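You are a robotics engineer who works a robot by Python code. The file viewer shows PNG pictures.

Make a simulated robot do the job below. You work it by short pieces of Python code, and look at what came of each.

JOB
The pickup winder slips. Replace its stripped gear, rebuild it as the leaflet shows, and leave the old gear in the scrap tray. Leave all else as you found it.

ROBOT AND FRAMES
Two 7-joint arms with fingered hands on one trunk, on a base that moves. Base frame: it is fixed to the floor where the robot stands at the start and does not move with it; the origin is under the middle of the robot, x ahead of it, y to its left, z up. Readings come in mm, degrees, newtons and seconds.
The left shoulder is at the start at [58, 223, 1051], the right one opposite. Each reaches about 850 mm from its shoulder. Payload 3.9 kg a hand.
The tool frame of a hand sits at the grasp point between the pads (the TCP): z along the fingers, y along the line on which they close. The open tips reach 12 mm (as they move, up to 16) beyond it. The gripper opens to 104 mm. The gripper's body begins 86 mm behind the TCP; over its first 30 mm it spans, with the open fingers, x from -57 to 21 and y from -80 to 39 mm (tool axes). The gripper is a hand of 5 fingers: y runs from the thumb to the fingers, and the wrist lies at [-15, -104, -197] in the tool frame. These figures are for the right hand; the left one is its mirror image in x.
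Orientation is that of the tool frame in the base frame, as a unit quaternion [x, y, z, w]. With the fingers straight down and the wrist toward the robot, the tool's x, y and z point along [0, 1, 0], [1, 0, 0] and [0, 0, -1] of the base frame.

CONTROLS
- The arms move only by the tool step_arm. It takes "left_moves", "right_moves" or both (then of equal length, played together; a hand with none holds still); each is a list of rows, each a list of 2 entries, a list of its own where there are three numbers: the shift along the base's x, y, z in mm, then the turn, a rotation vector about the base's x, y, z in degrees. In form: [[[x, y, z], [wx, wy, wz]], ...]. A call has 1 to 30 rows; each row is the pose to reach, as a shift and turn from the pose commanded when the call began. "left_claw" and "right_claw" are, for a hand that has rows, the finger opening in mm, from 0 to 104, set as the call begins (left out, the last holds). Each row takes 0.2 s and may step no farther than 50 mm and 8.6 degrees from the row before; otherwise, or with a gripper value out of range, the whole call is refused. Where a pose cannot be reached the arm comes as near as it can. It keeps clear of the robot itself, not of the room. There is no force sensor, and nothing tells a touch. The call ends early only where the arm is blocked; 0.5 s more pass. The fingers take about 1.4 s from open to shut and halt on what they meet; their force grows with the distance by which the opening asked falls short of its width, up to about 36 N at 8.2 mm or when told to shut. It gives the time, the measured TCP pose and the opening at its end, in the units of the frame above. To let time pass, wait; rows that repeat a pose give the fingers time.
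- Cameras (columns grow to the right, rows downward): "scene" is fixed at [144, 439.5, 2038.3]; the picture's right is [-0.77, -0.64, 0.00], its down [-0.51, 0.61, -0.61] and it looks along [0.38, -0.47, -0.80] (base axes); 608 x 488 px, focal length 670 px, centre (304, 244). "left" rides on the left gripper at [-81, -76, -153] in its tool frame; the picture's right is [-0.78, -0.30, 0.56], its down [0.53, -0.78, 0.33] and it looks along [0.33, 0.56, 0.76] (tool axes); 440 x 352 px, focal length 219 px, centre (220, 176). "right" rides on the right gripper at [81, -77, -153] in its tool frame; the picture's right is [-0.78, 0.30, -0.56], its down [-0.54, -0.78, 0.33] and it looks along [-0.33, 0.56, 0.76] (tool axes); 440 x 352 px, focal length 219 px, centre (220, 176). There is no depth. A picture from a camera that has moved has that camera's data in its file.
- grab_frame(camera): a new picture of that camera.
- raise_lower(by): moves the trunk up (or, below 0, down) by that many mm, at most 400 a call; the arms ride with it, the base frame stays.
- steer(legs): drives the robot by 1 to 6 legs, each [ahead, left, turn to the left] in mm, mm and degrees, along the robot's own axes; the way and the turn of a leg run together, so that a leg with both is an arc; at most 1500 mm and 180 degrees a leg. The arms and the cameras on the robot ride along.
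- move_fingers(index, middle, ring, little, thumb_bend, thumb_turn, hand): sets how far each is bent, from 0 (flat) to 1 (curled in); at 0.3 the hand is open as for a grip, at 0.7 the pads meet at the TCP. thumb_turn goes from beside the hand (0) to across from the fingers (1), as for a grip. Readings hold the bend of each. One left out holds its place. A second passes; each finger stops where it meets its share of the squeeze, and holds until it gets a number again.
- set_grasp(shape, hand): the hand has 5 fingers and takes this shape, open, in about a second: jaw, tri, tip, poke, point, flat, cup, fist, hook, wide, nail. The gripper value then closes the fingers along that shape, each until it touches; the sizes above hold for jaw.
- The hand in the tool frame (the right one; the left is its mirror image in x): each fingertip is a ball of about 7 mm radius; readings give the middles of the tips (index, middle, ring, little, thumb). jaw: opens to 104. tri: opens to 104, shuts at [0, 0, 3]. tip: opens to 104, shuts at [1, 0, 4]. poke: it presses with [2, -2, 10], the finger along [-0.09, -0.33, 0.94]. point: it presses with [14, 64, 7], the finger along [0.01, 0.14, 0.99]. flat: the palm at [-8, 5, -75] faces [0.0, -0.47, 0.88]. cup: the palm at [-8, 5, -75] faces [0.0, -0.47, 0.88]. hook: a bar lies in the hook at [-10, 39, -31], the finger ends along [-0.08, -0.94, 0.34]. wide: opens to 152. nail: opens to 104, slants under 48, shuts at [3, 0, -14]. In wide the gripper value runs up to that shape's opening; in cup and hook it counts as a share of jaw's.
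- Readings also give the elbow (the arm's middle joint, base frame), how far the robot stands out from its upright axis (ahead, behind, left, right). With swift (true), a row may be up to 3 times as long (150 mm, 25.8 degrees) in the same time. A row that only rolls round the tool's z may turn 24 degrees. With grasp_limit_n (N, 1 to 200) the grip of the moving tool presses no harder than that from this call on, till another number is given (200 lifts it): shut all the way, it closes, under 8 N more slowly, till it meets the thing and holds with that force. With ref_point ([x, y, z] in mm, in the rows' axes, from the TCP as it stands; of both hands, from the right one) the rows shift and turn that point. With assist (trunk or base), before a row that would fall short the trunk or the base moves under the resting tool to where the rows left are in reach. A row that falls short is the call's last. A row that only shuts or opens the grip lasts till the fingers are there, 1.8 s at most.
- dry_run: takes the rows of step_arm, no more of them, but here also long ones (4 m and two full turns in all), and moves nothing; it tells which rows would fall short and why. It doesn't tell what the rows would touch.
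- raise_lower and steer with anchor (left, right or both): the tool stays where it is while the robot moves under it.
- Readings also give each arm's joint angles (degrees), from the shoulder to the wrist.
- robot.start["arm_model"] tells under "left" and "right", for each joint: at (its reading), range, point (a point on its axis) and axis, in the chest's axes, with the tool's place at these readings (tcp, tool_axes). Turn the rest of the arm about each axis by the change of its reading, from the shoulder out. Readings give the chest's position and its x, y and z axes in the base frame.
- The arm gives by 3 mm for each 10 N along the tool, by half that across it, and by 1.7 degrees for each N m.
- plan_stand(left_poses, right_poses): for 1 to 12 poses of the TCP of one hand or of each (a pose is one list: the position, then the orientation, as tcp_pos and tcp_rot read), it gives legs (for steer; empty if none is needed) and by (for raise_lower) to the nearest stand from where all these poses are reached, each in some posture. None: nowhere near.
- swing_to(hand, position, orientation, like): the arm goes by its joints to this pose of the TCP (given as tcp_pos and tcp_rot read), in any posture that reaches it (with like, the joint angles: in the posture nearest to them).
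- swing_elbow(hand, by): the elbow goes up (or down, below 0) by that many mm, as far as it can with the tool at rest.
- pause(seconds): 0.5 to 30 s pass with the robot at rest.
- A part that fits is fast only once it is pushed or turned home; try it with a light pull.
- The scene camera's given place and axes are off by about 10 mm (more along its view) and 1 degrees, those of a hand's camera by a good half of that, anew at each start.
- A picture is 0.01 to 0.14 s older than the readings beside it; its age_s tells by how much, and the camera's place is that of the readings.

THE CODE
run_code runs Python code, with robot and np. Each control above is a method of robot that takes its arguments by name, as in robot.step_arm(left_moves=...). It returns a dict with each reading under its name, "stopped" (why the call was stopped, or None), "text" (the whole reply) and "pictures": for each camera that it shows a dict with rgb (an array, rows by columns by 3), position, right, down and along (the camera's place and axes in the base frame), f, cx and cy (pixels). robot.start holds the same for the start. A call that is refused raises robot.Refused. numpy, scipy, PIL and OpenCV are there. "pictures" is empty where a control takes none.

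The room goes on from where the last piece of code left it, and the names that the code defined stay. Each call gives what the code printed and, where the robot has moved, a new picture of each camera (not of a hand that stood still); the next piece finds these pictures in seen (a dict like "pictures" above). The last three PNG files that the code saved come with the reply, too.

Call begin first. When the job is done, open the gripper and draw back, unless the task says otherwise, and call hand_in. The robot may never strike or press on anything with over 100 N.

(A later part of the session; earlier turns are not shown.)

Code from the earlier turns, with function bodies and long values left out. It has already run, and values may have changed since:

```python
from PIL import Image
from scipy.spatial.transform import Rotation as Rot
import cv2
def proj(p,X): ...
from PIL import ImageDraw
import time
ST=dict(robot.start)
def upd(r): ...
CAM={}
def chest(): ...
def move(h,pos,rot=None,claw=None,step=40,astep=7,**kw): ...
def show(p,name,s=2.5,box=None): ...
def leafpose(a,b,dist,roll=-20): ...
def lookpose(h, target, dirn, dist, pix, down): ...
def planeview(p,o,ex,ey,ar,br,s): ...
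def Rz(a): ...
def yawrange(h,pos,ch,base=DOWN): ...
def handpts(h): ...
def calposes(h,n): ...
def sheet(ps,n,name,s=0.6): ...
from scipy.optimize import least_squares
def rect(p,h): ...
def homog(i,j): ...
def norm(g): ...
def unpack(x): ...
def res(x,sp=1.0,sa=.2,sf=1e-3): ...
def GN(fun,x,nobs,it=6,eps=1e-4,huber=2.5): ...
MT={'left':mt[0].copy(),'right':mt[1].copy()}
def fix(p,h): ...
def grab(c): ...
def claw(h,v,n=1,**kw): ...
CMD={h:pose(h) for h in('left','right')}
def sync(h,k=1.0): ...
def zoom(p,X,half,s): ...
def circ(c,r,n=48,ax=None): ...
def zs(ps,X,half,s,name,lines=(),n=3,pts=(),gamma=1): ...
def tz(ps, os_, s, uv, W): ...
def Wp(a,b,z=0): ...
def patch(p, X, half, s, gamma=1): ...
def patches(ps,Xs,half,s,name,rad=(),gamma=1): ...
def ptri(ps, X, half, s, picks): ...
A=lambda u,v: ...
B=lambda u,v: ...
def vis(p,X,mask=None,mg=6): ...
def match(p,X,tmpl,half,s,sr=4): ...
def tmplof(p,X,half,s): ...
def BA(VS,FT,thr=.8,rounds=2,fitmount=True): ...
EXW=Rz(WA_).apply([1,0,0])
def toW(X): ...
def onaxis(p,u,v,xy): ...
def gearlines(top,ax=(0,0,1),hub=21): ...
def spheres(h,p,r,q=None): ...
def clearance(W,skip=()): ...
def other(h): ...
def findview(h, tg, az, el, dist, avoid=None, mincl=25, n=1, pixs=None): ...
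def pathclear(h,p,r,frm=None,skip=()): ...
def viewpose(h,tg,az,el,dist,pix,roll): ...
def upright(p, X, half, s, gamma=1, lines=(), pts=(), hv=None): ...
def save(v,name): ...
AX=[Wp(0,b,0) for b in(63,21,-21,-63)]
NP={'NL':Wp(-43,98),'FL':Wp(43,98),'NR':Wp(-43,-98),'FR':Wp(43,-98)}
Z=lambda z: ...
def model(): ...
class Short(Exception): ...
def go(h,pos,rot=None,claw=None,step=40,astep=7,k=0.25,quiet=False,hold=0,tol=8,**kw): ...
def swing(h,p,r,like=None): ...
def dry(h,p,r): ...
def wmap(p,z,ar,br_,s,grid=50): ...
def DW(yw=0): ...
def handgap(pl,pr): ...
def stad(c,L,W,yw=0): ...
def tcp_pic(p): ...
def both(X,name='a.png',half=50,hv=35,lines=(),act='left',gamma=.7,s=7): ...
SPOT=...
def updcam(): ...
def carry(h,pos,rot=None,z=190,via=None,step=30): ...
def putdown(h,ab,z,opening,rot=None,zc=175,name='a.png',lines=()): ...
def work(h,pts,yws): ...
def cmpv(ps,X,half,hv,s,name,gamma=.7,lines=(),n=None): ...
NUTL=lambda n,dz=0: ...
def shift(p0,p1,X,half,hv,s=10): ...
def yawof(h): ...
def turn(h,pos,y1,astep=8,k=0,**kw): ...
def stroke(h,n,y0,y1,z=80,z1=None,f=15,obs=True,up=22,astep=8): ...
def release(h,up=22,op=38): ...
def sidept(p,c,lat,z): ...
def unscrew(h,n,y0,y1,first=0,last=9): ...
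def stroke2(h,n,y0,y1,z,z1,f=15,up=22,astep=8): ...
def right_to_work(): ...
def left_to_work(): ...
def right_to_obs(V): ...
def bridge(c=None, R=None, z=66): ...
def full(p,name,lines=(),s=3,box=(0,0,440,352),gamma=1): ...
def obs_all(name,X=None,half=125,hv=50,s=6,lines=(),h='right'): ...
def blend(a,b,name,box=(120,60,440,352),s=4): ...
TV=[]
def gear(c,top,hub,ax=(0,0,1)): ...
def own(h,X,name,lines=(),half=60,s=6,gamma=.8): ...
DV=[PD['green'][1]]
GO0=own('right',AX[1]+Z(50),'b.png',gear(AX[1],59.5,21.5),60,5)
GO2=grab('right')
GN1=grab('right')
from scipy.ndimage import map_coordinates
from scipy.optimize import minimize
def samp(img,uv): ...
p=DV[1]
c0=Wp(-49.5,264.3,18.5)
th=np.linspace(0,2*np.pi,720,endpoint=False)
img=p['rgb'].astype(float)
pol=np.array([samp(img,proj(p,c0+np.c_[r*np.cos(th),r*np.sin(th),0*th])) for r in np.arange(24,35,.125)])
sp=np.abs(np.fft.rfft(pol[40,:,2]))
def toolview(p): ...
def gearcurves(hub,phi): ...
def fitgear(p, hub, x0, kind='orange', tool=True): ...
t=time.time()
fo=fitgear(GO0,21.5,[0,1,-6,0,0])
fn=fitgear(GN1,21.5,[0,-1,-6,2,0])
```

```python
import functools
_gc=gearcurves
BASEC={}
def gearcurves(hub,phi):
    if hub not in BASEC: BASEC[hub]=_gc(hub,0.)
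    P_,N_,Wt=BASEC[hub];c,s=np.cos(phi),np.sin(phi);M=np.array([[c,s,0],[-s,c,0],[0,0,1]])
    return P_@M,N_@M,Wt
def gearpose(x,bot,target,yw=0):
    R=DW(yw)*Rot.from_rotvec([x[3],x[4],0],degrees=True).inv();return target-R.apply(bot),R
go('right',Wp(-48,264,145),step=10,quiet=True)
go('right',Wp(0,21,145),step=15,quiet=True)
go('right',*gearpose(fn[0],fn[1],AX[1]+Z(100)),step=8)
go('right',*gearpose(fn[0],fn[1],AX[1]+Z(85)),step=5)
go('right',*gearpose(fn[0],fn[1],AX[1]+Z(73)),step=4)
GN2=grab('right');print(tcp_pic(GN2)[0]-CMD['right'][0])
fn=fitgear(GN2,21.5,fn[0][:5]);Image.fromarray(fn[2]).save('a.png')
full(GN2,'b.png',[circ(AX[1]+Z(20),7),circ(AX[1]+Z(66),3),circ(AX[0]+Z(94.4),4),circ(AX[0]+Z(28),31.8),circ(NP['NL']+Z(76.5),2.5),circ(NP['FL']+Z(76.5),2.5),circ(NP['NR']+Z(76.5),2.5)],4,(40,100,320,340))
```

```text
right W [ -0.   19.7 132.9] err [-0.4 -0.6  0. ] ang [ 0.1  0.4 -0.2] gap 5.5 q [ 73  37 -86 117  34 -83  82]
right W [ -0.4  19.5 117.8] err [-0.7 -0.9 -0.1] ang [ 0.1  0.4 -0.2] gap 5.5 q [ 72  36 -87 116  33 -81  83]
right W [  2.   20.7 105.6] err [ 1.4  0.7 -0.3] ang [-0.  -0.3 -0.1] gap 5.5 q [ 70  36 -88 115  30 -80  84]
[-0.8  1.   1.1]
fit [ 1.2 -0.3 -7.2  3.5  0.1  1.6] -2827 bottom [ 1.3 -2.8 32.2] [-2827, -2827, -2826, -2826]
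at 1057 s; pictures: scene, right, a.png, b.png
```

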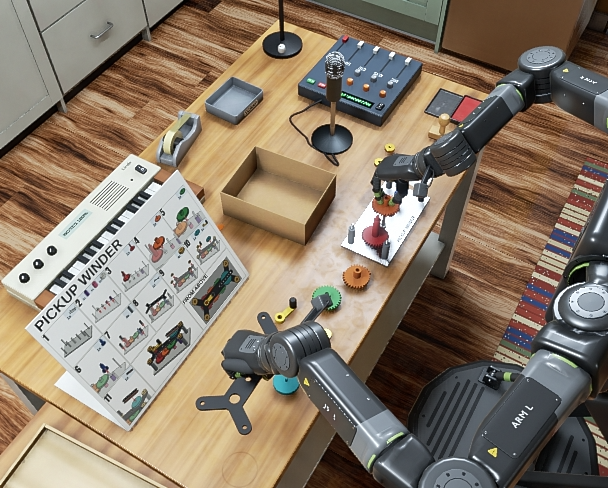

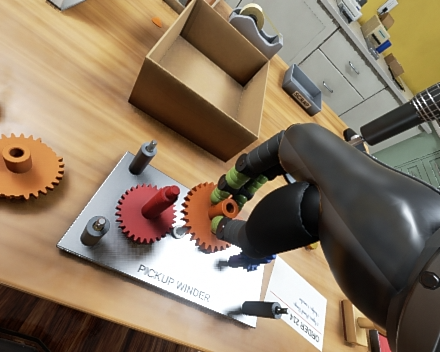

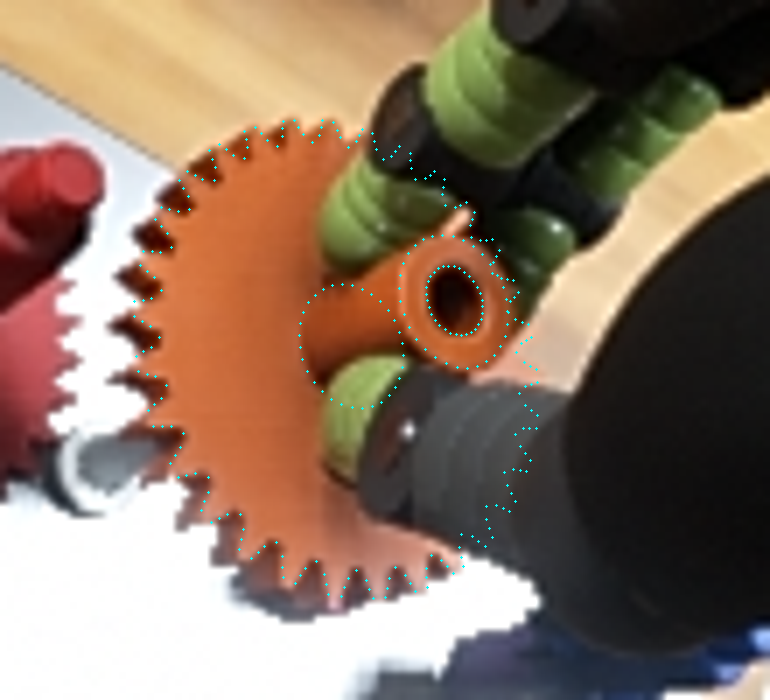

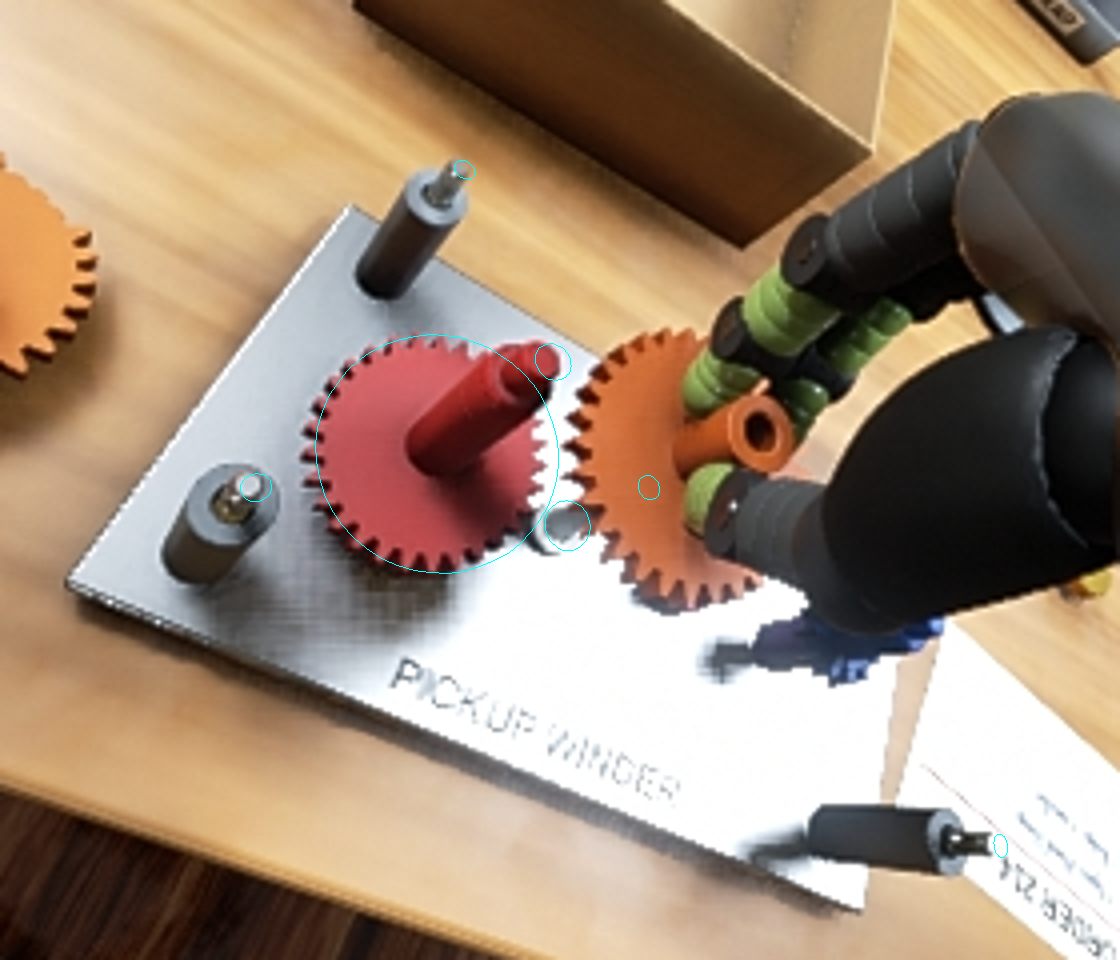

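```python
def locate(p,obs):
    # translation of the camera so that known points hit their picks
    f=lambda d:np.concatenate([proj({**p,'position':p['position']+d},X)-uv for X,uv in obs])
    s=least_squares(f,np.zeros(3));print('shift',s.x,'res',f(s.x));return s.x
pk=lambda u,v:np.array([40+u/4,100+v/4])
d=locate(GN2,[(NP['NL']+Z(76.5),pk(249,486)),(NP['FL']+Z(76.5),pk(458,167)),(NP['NR']+Z(76.5),pk(988,842)),(AX[0]+Z(94.4),pk(541,361))])
tp,tr=tcp_pic(GN2);print('true-cmd',tp+d-CMD['right'][0],(tr*CMD['right'][1].inv()).as_rotvec(degrees=True))
xm=np.array([1.05,-.15,-7,3.55,-.45]);botm=np.array([.75,-2.65,32.5])
print('bottom at',toW(tp+d+tr.apply(botm)))
```

```text
shift [-0.2 -1.6  2.5] res [-0.4 -0.3 -0.3  0.8  0.3 -0.2  0.5 -0.1]
true-cmd [-1.  -0.6  3.6] [ 0.1 -0.2 -0.1]
bottom at [-0.7 21.2 76.8]
at 1057 s; pictures: none, as the robot has not moved
```

```python
T2=AX[1]+EXW*0.3
go('right',*gearpose(xm,botm,T2+Z(70)),step=2,k=0)
go('right',*gearpose(xm,botm,T2+Z(62)),step=1,k=0)
g1=grab('right');blend(GN2,g1,'a.png',(150,140,290,270),5)
go('right',*gearpose(xm,botm,T2+Z(57)),step=1,k=0)
g2=grab('right');blend(GN2,g2,'b.png',(150,140,290,270),5);print(tcp_pic(g1)[0][2],tcp_pic(g2)[0]-CMD['right'][0])
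```

```text
right W [  1.4  20.5 103.9] err [0.4 0.6 1.3] ang [ 0.   0.1 -0.1] gap 5.9 q [ 70  36 -88 115  30 -80  83]
right W [ 1.5 19.7 95.3] err [ 0.6 -0.1  0.7] ang [ 0.   0.1 -0.1] gap 5.8 q [ 69  36 -89 114  29 -80  83]
right W [ 0.3 20.1 89.8] err [-0.6 -0.   0.2] ang [ 0.   0.1 -0.1] gap 5.8 q [ 69  36 -89 114  29 -79  84]
894.7034327264605 [-0.6  0.8  1.3]
at 1061 s; pictures: scene, right, a.png, b.png
```

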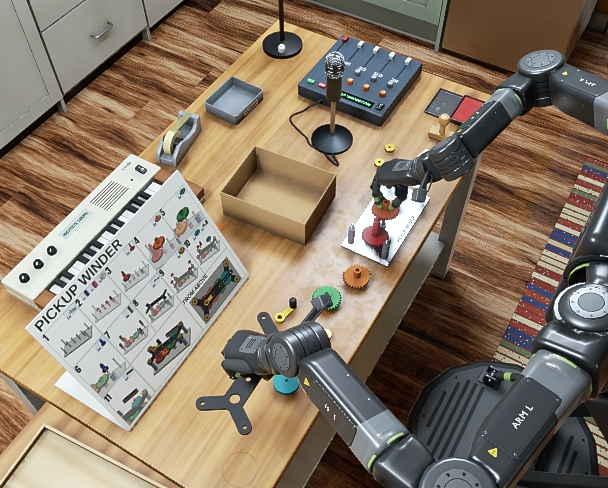

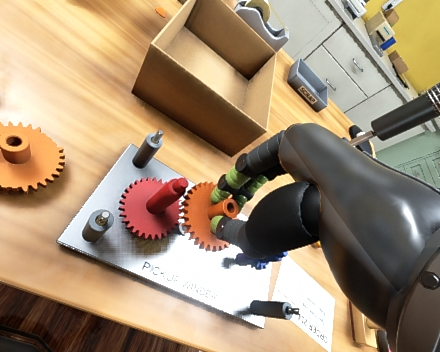

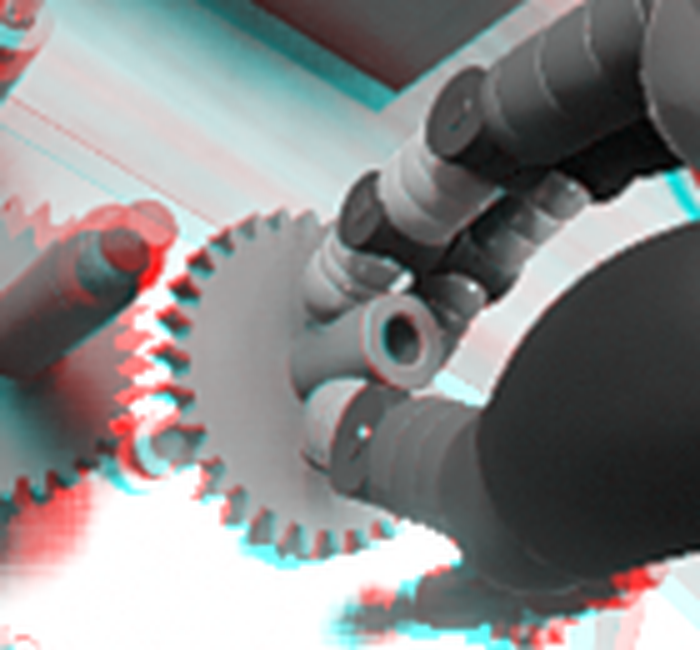

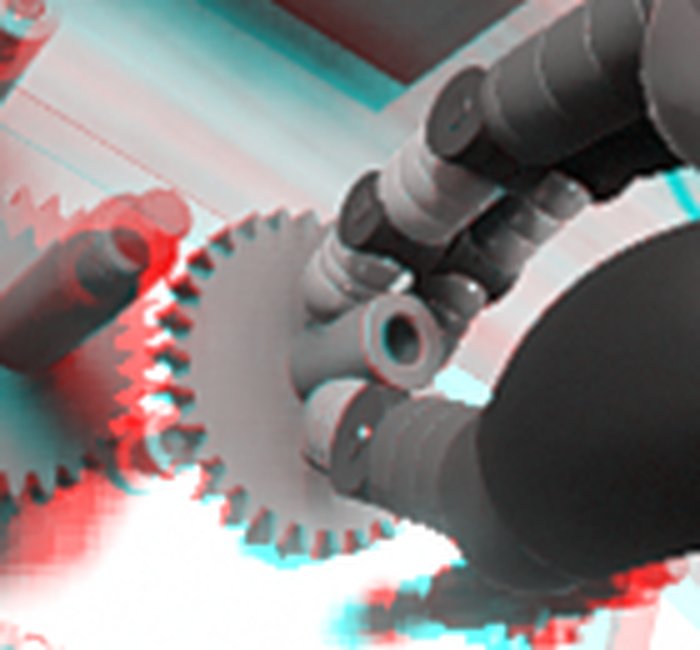

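```python
go('right',*gearpose(xm,botm,T2+Z(30)),step=2,k=0)
g3=grab('right')
go('right',*gearpose(xm,botm,T2+Z(24.5)),step=0.8,k=0)
g4=grab('right');blend(GN2,g3,'a.png',(130,130,290,270),5);blend(g3,g4,'b.png',(130,130,290,270),5);print(tcp_pic(g3)[0]-tcp_pic(g4)[0],tcp_pic(g4)[0]-CMD['right'][0])
```

```text
right W [ 0.3 20.1 63.4] err [-0.6 -0.   0.8] ang [-0.  -0.2  0.1] gap 5.9 q [ 67  35 -91 112  26 -77  85]
right W [-0.  21.3 58.5] err [-1.2  1.2  1.4] ang [-0.1 -0.1  0.1] gap 4.7 q [ 67  35 -92 112  25 -76  85]
[0.3 1.5 5.6] [-1.1  0.3  1. ]
at 1065 s; pictures: scene, right, a.png, b.png
```

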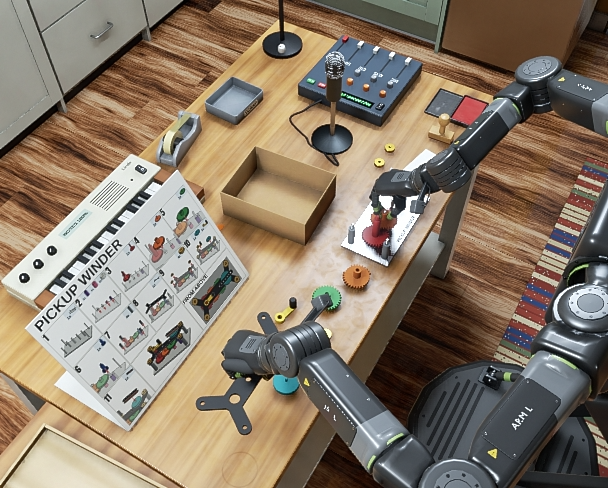

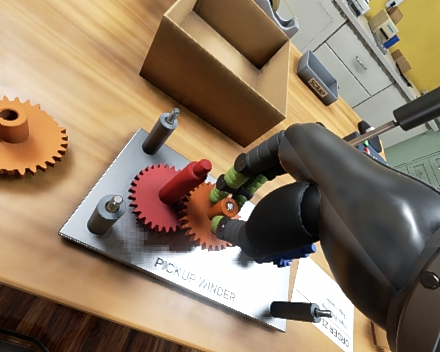

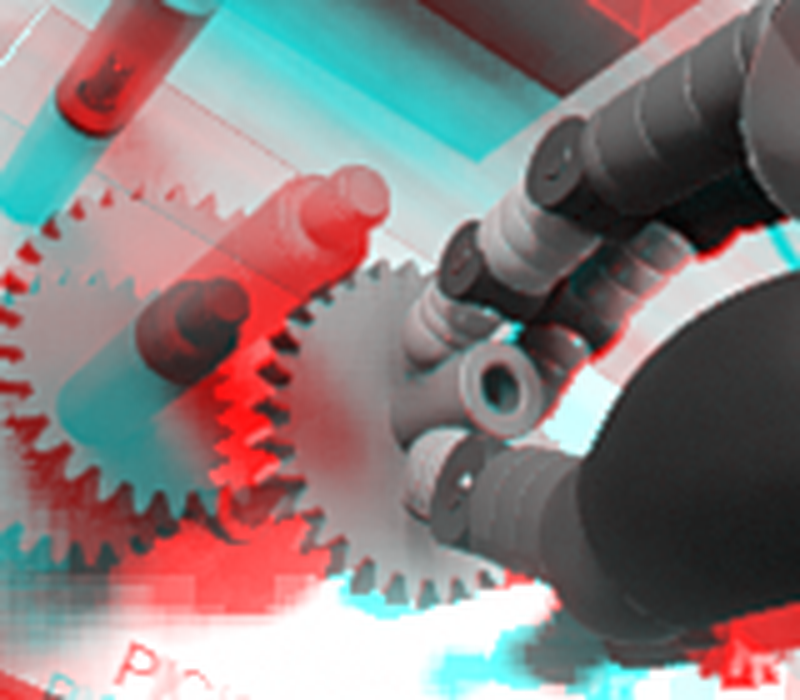

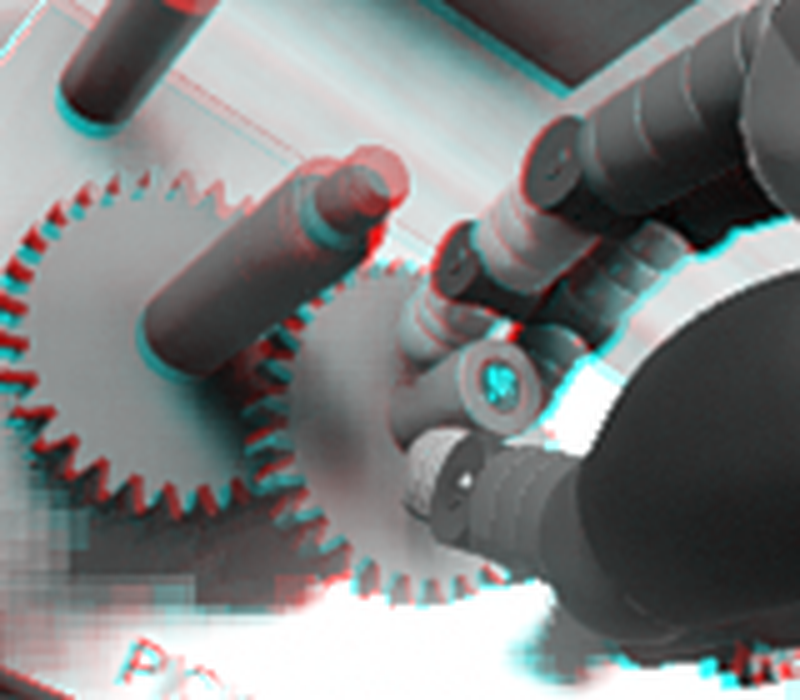

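```python
go('right',*gearpose(xm,botm,T2+Z(20)),step=0.8,k=0)
g5=grab('right');blend(g4,g5,'a.png',(130,130,290,270),5)
claw('right',32,2)
go('right',AX[1]+Z(100),DW(0),step=8)
g6=own('right',AX[1]+Z(50),'b.png',gear(AX[1],59.5,21.5),60,5)
go('right',Wp(55,-40,130),DW(-20),quiet=True);g7=grab('right')
sheet([wmap(TV[1],38,(-45,45),(-40,100),5.5,10),wmap(g7,38,(-45,45),(-40,100),5.5,10)],2,'c.png',1)
```

```text
right W [ 1.1 21.8 51.2] err [-0.2  1.8 -1.4] ang [-0.1 -0.1  0.1] gap 5.4 q [ 66  35 -92 111  24 -76  86]
right W [-0.7 21.2 99.5] err [-0.7  0.1 -0.5] ang [ 0.2  0.  -0.1] gap 31.9 q [ 72  35 -88 113  35 -80  82]
b.png pic tcp [ -0.9  20.5 100. ] cmd [-0.2 21.1 99.9] gap 31.9 [[9.2, 23.0, 3.6], [-9.5, 23.0, 4.1], [0.0, -24.0, 3.3]]
at 1071 s; pictures: scene, right, a.png, b.png, c.png
```

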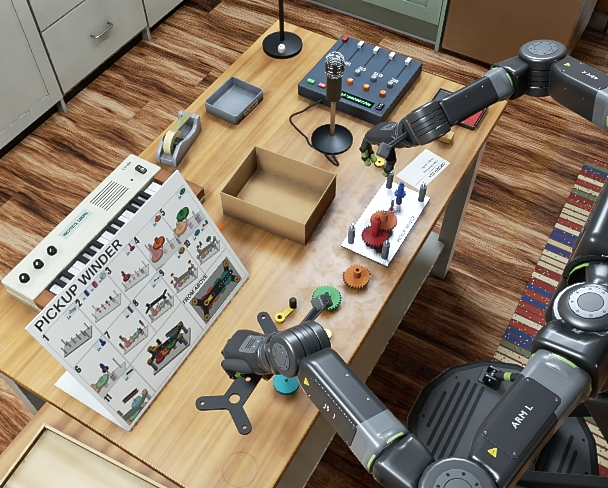

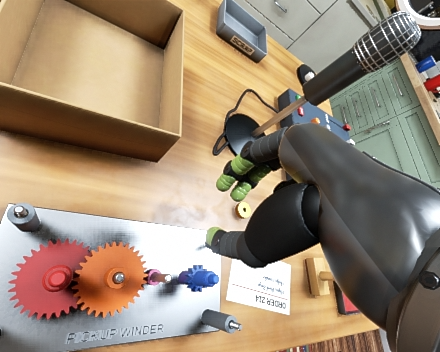

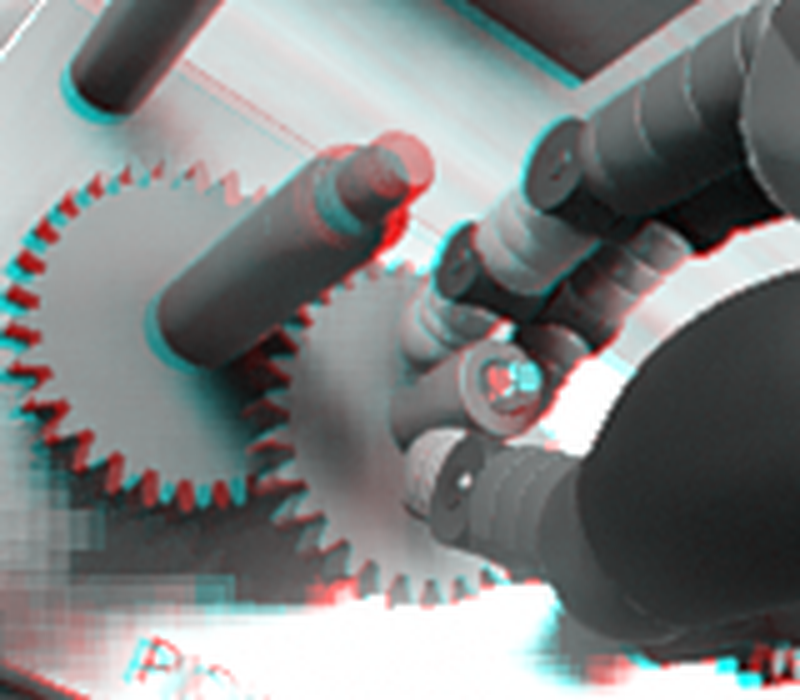

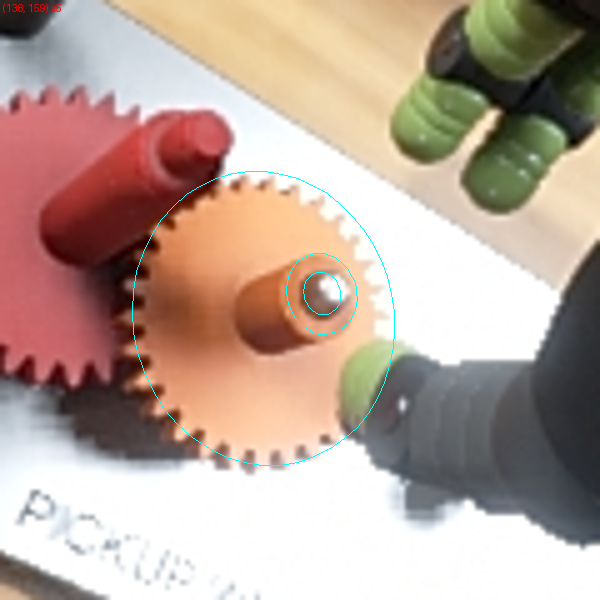

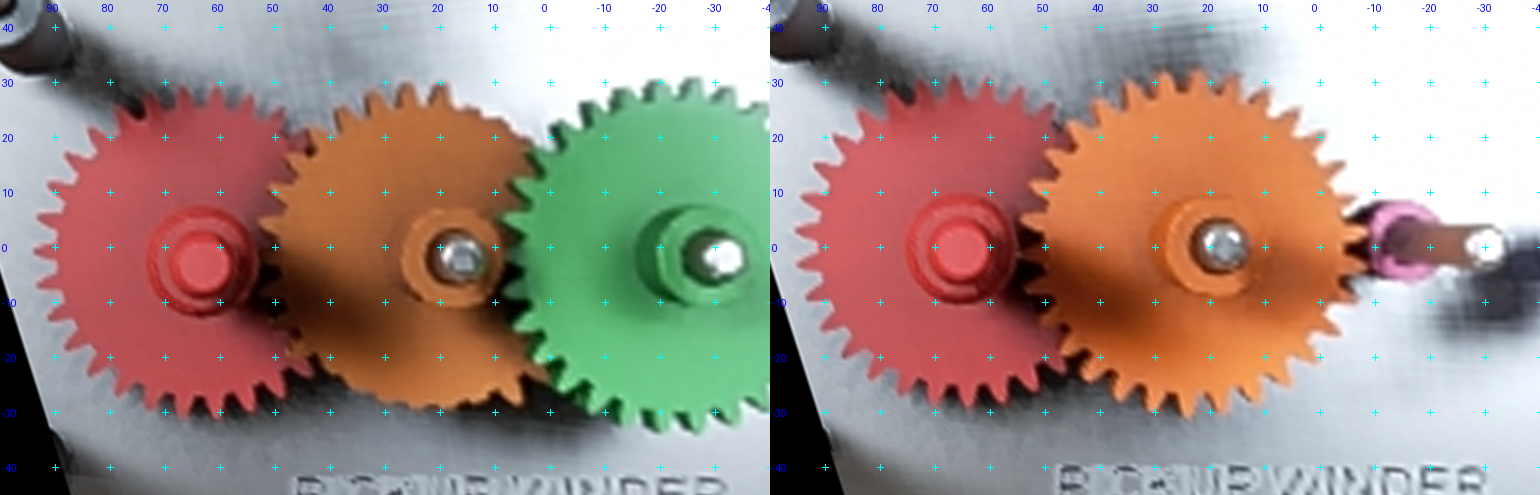

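```python
carry('right',Wp(*SPOT['green'],80),DW(0),z=140)
own('right',Wp(*SPOT['green'],25),'a.png',gear(Wp(*SPOT['green']),29.8,11.5),55,5)
claw('right',30,1)
go('right',Wp(*SPOT['green'],31.2)-DW(0).apply([0,0.3,0]),step=6)
claw('right',0,2,grasp_limit_n=5)
claw('right',0,3,grasp_limit_n=12)
GG3=own('right',Wp(*SPOT['green'],25),'b.png',gear(Wp(*SPOT['green']),29.8,11.5),55,5)
go('right',CMD['right'][0]+Z(8),step=2,k=0)
upd(robot.pause(seconds=3))
GG4=grab('right');print(ST['right_finger_gap'])
fg=fitgear(GG4,11.5,[0,0,1,0,0],'green');Image.fromarray(fg[2]).save('c.png')
```

```text
right W [ 14.5 260.7  80.9] err [-0.4 -0.7  0.9] ang [0.1 0.  0.1] gap 31.8 q [ 72  -7 -91  76  34 -83  87]
a.png pic tcp [ 13.2 261.9  79.9] cmd [ 14.9 261.2  80.2] gap 31.8 [[9.2, 23.0, 3.6], [-9.5, 23.0, 4.1], [0.0, -24.0, 3.3]]
right W [ 14.9 260.5  31.7] err [ 0.4 -0.7  0.5] ang [0.1 0.  0.1] gap 30.2 q [ 67  -8 -94  71  30 -78  87]
b.png pic tcp [ 14.6 260.8  31.8] cmd [ 14.8 261.1  31.3] gap 7.7 [[9.2, 12.6, 3.8], [-9.5, 7.7, 3.3], [0.5, -10.9, 2.8]]
right W [ 15.3 260.9  39.9] err [ 0.6 -0.1  0.6] ang [0.1 0.  0. ] gap 7.6 q [ 68  -8 -93  72  31 -79  87]
8.9
fit [3.3 2.5 1.2 2.2 0.  0.4] -2228 bottom [ 3.3  1.4 30.7] [-2227, -2227, -2227, -2227]
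at 1086 s; pictures: scene, right, a.png, b.png, c.png
```

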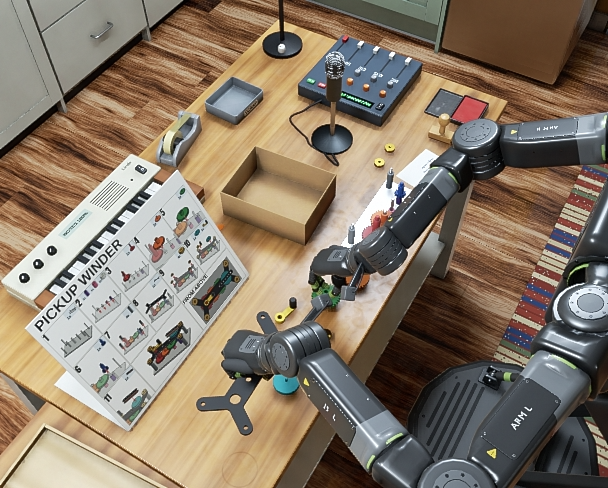

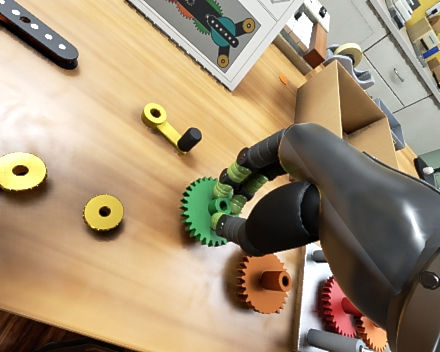

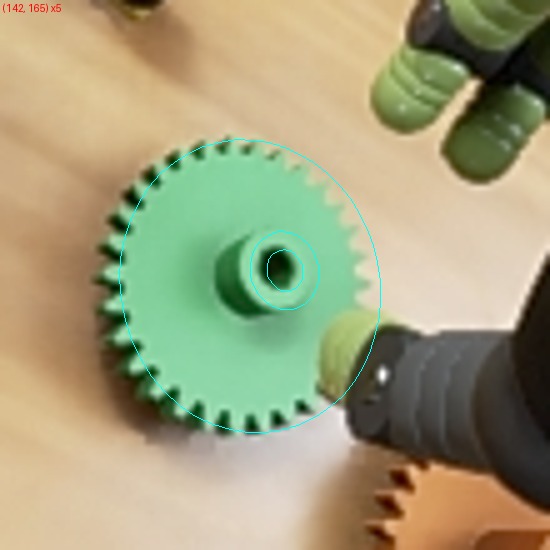

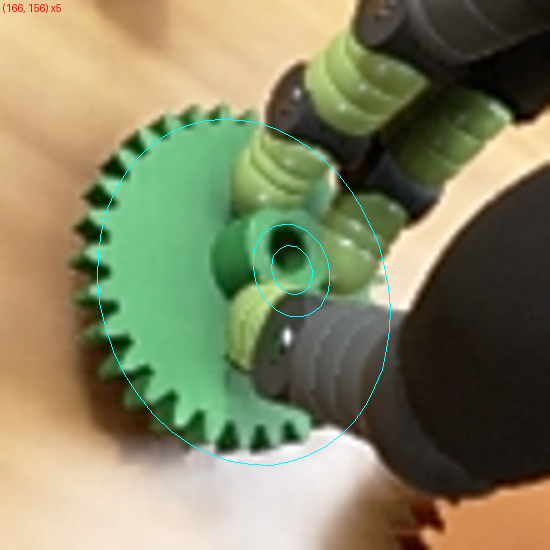

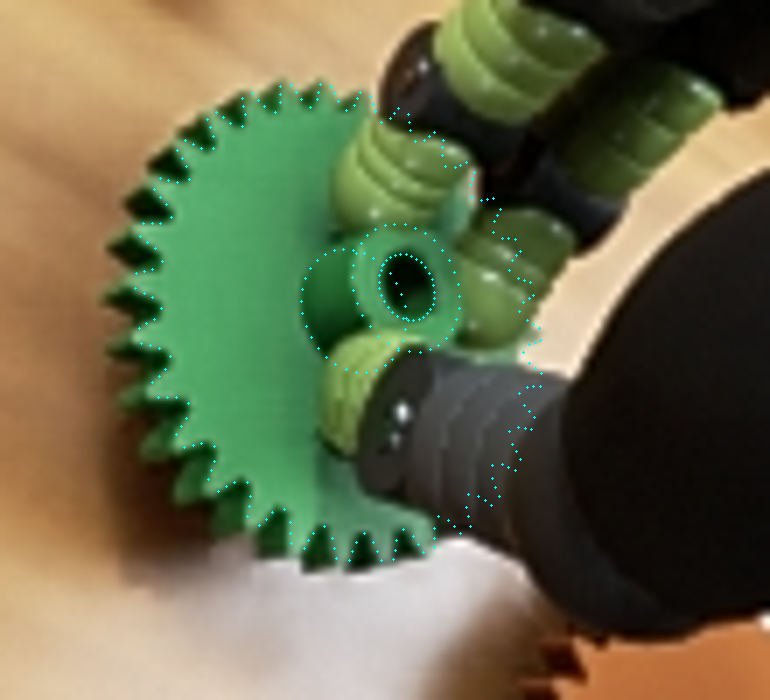

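```python
go('right',CMD['right'][0]-Z(8.3),step=2,k=0)
claw('right',28,2)
g=grab('right');fg=fitgear(g,11.5,[3,1,1,0,0],'green')
off=fg[0][:3].copy();off[2]=0
go('right',CMD['right'][0]+CMD['right'][1].apply(off-[0,1,0]),step=2,k=0)
g=grab('right');fg1=fitgear(g,11.5,[0,1,1,0,0],'green')
claw('right',0,2,grasp_limit_n=5)
claw('right',0,3,grasp_limit_n=10)
go('right',CMD['right'][0]+Z(8),step=2,k=0)
upd(robot.pause(seconds=3))
GG4=grab('right');print(ST['right_finger_gap'],ST['right_fingertips'])
fg=fitgear(GG4,11.5,[0,0,1,0,0],'green');sheet([fg1[2],fg[2]],2,'c.png',1)
```

```text
right W [ 14.3 260.5  31.1] err [-0.3 -0.7  0.1] ang [0.1 0.  0. ] gap 9.0 q [ 67  -8 -94  71  30 -78  87]
fit [ 4.4  2.2  0.9  0.4 -2.9  0. ] -2458 bottom [ 2.9  2.  30.4] [-2457, -2457, -2457, -2451]
right W [ 16.  265.5  31.2] err [ 0.  -0.   0.2] ang [0.1 0.  0. ] gap 27.7 q [ 67  -9 -93  69  30 -78  87]
fit [ 0.3  0.5  0.9  2.   1.1 -0.3] -2350 bottom [ 0.8 -0.5 30.4] [-2350, -2349, -2349, -2349]
right W [ 16.9 265.5  38.6] err [ 0.9  0.1 -0.4] ang [0.1 0.  0. ] gap 7.7 q [ 67  -9 -93  70  30 -78  86]
7.7 [[9.3, 8.4, 3.5], [-9.3, 12.1, 3.2], [-25.4, -3.7, -66.2], [-36.8, -6.5, -69.8], [0.4, -12.1, 2.7]]
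fit [-2.1  1.3  2.2  0.3 -1.4  4. ] -1893 bottom [-2.9  1.1 31.7] [-1893, -1893, -1893, -1893]
at 1097 s; pictures: scene, right, c.png
```

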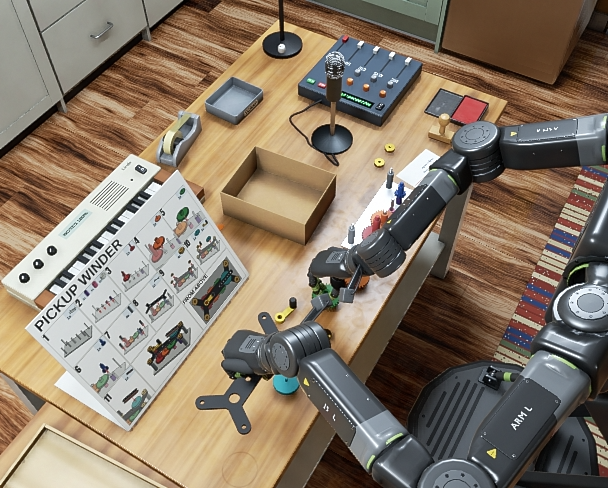

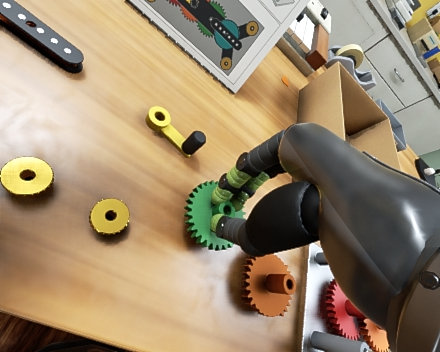

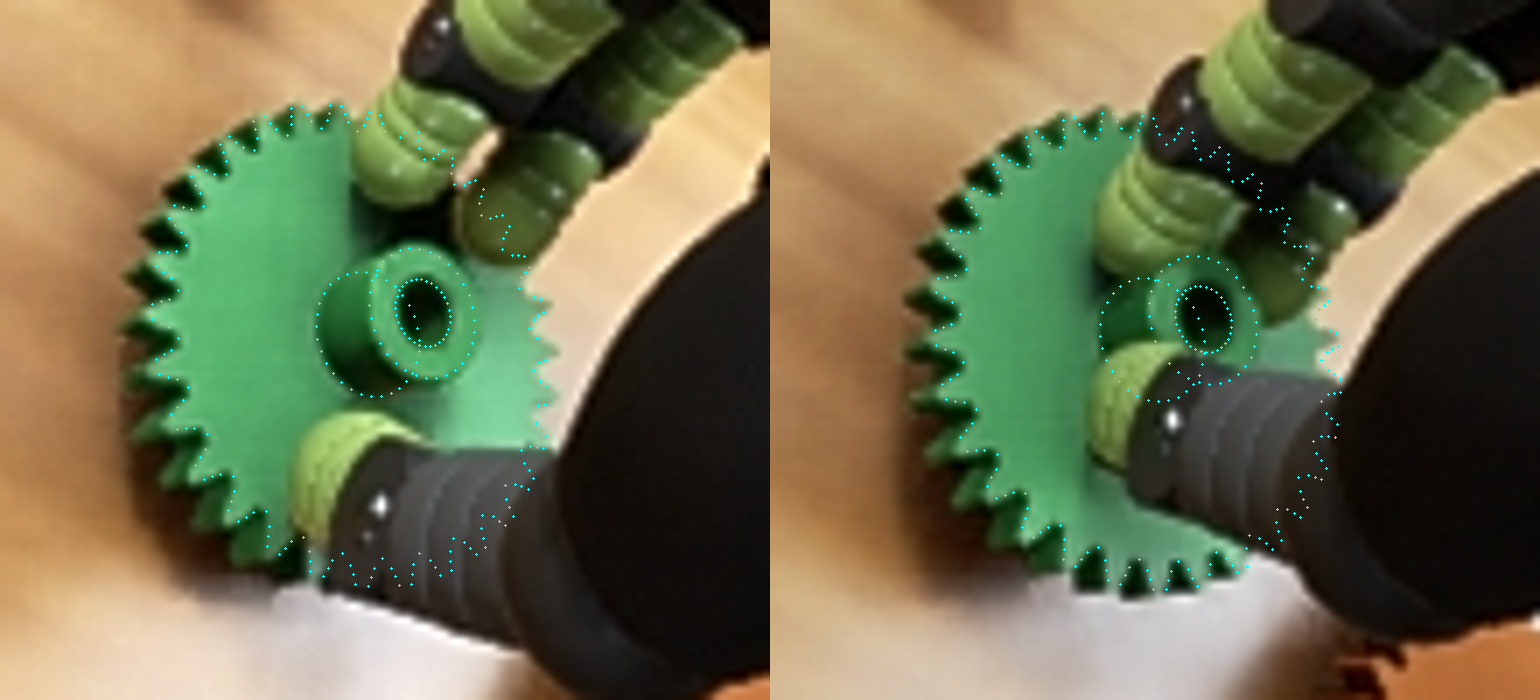

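```python
go('right',CMD['right'][0]-Z(7.6),step=2,k=0)
claw('right',26,2)
g=grab('right');fg=fitgear(g,11.5,[-2,1,1,0,0],'green')
off=(fg[0][:3]+fg[1])/2;off[2]=0
go('right',CMD['right'][0]+CMD['right'][1].apply(off-[0,1,0])-Z(0.5),step=2,k=0)
claw('right',15,2,grasp_limit_n=25);print(ST['right_finger_gap'],ST['right_fingertips'])
claw('right',8.5,3);print(ST['right_finger_gap'],ST['right_fingertips'])
go('right',CMD['right'][0]+Z(8),step=2,k=0)
g=grab('right')
upd(robot.pause(seconds=8))
GG4=grab('right');print(ST['right_finger_gap'],ST['right_fingertips'])
fg=fitgear(GG4,11.5,[0,0,1,0,0],'green');Image.fromarray(fg[2]).save('c.png');blend(g,GG4,'b.png',(160,150,280,270),5)
```

```text
right W [ 16.8 264.9  31.1] err [ 0.9 -0.5 -0.3] ang [0.1 0.  0. ] gap 7.7 q [ 67  -9 -93  69  30 -78  87]
fit [-1.2  0.3  0.3  0.4 -4.4  4.1] -2278 bottom [-3.5  0.1 29.7] [-2273, -2272, -2268, -2258]
right W [ 15.9 261.7  31.2] err [ 0.9 -1.4  0.3] ang [0.1 0.  0. ] gap 26.4 q [ 66  -8 -93  70  30 -78  87]
13.6 [[8.9, 13.1, 4.2], [-9.9, 14.1, 2.8], [-25.0, -6.7, -62.0], [-35.7, -6.8, -67.3], [0.3, -11.9, 2.1]]
10.8 [[8.9, 13.1, 4.2], [-10.2, 12.1, 3.5], [-25.2, -4.3, -64.9], [-36.7, -6.5, -69.2], [1.0, -9.1, 2.3]]
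right W [ 16.  262.5  39.7] err [ 0.9 -0.6  0.8] ang [0.1 0.  0. ] gap 11.2 q [ 67  -8 -92  71  30 -79  86]
12.2 [[8.0, 11.8, 1.7], [-10.2, 12.1, 3.5], [-25.2, -4.3, -64.9], [-36.7, -6.5, -69.2], [-0.9, -10.7, 2.7]]
fit [0.1 3.2 0.9 3.7 0.2 4.1] -1981 bottom [ 0.3  1.3 30.3] [-1981, -1979, -1979, -1979]
at 1113 s; pictures: scene, right, c.png, b.png
```

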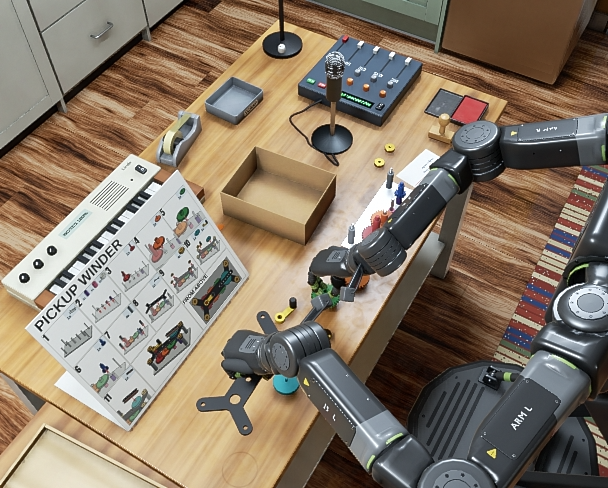

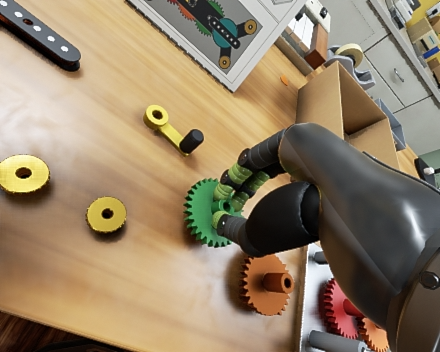

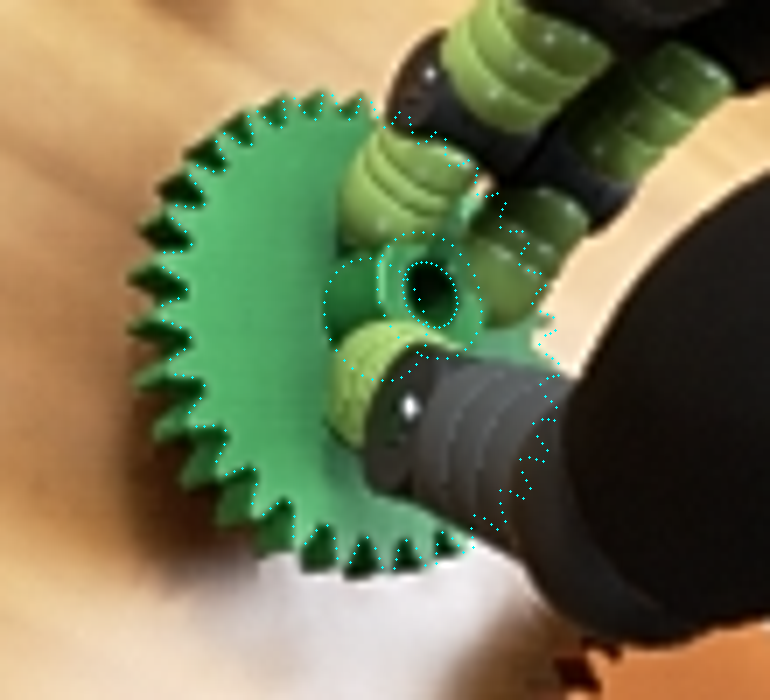

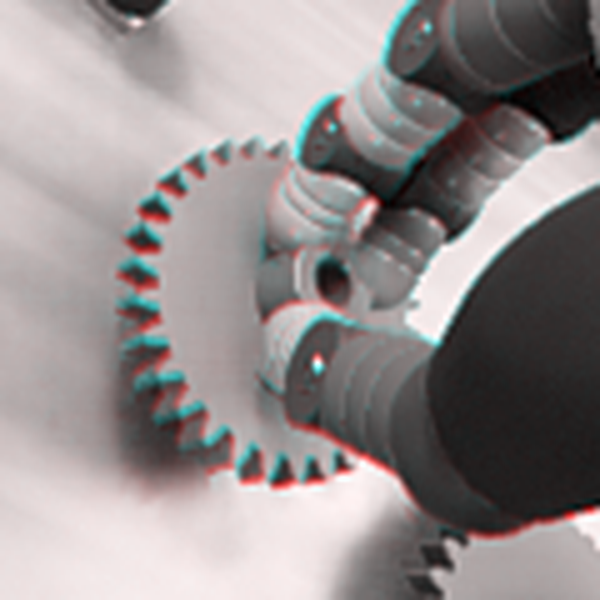

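```python
upd(robot.pause(seconds=10))
GG5=grab('right');print(ST['right_finger_gap'],ST['right_fingertips'])
blend(GG4,GG5,'b.png',(160,150,280,270),5)
def refit(p,hub,x,kind):
    return fitgear(p,hub,x[:5],kind)
fg=refit(GG5,11.5,fg[0],'green')
```

```text
12.2 [[8.7, 11.9, 3.2], [-10.2, 12.1, 3.5], [-25.2, -4.3, -64.9], [-36.7, -6.5, -69.2], [-0.9, -10.7, 2.7]]
fit [0.1 3.4 1.4 3.  0.7 2.9] -1829 bottom [ 0.4  1.9 30.9] [-1829, -1829, -1829, -1829]
at 1123 s; pictures: scene, b.png
```

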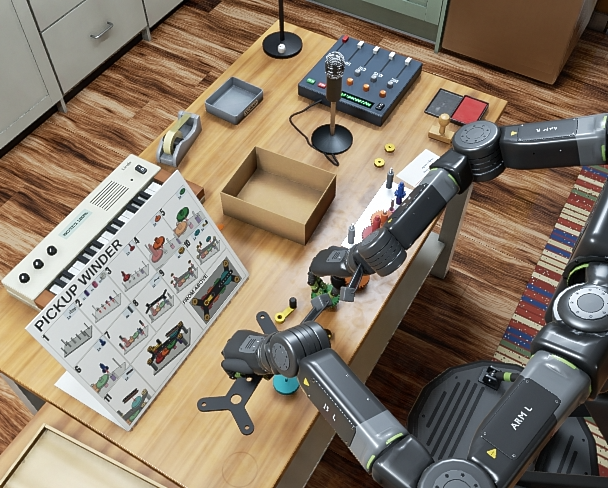

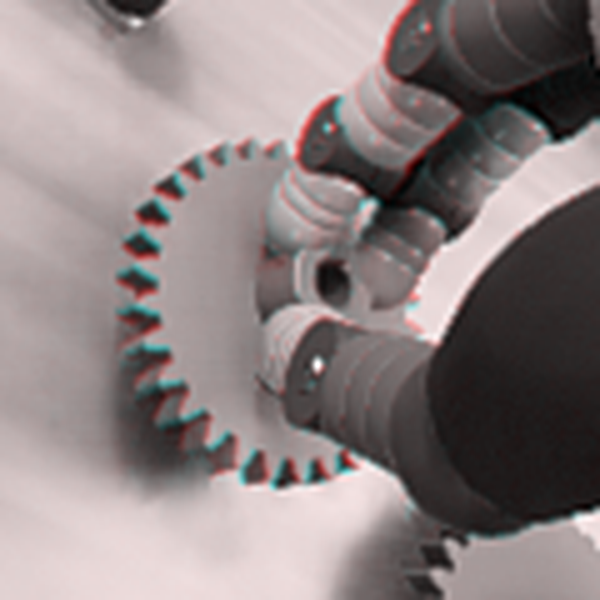

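```python
go('right',Wp(15,262,135),step=15,quiet=True);assert ST['right_finger_gap']>6
go('right',Wp(0,-21,135),step=18,quiet=True);assert ST['right_finger_gap']>6
go('right',*gearpose(fg[0],fg[1],AX[2]+Z(85)),step=6,quiet=True)
go('right',*gearpose(fg[0],fg[1],AX[2]+Z(73)),step=4)
GG6=grab('right');print(tcp_pic(GG6)[0]-CMD['right'][0])
full(GG6,'b.png',[circ(AX[2]+Z(30),7),circ(AX[1]+Z(66),3),circ(AX[0]+Z(94.4),4),circ(NP['NL']+Z(76.5),2.5),circ(NP['FL']+Z(76.5),2.5),circ(NP['NR']+Z(76.5),2.5)],4,(20,80,320,340))
```

```text
right W [ -4.7 -21.4 103.5] err [-1.2 -0.6 -0.2] ang [ 0.1  0.1 -0. ] gap 12.0 q [ 68  43 -86 118  31 -78  79]
[-1.4  0.6  2.2]
at 1131 s; pictures: scene, right, b.png
```

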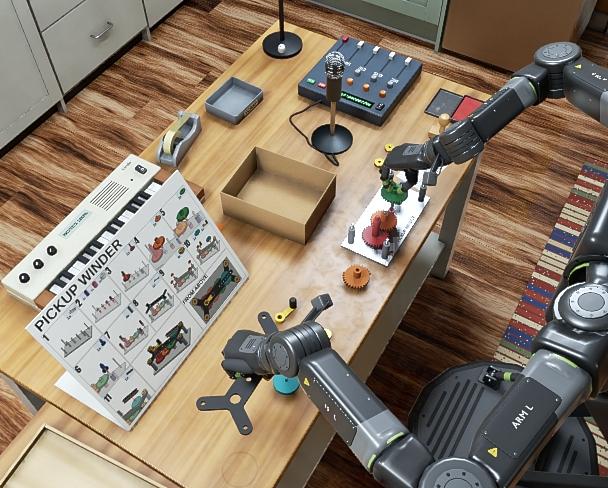

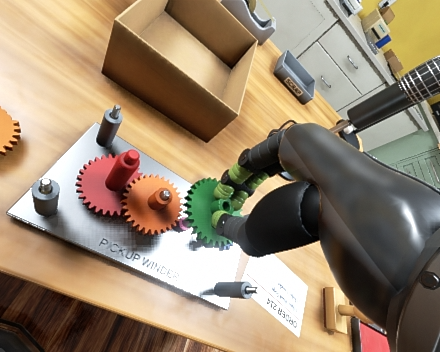

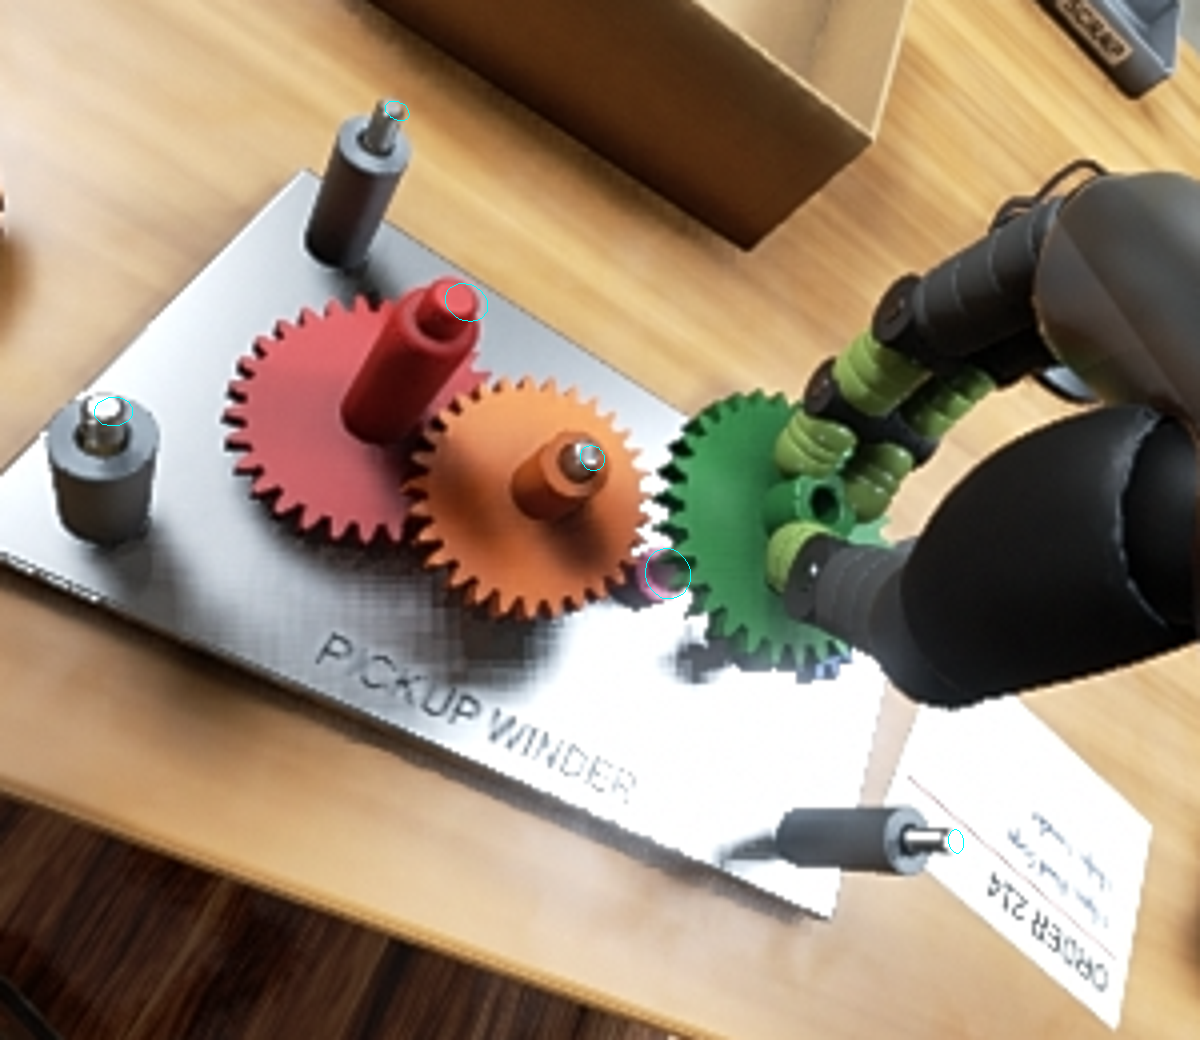

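```python
fg=refit(GG6,11.5,fg[0],'green');Image.fromarray(fg[2]).save('a.png')
```

```text
fit [1.  3.2 0.5 4.  2.4 3.1] -1679 bottom [ 2.2  1.1 29.9] [-1679, -1679, -1679, -1678]
at 1131 s; pictures: a.png
```

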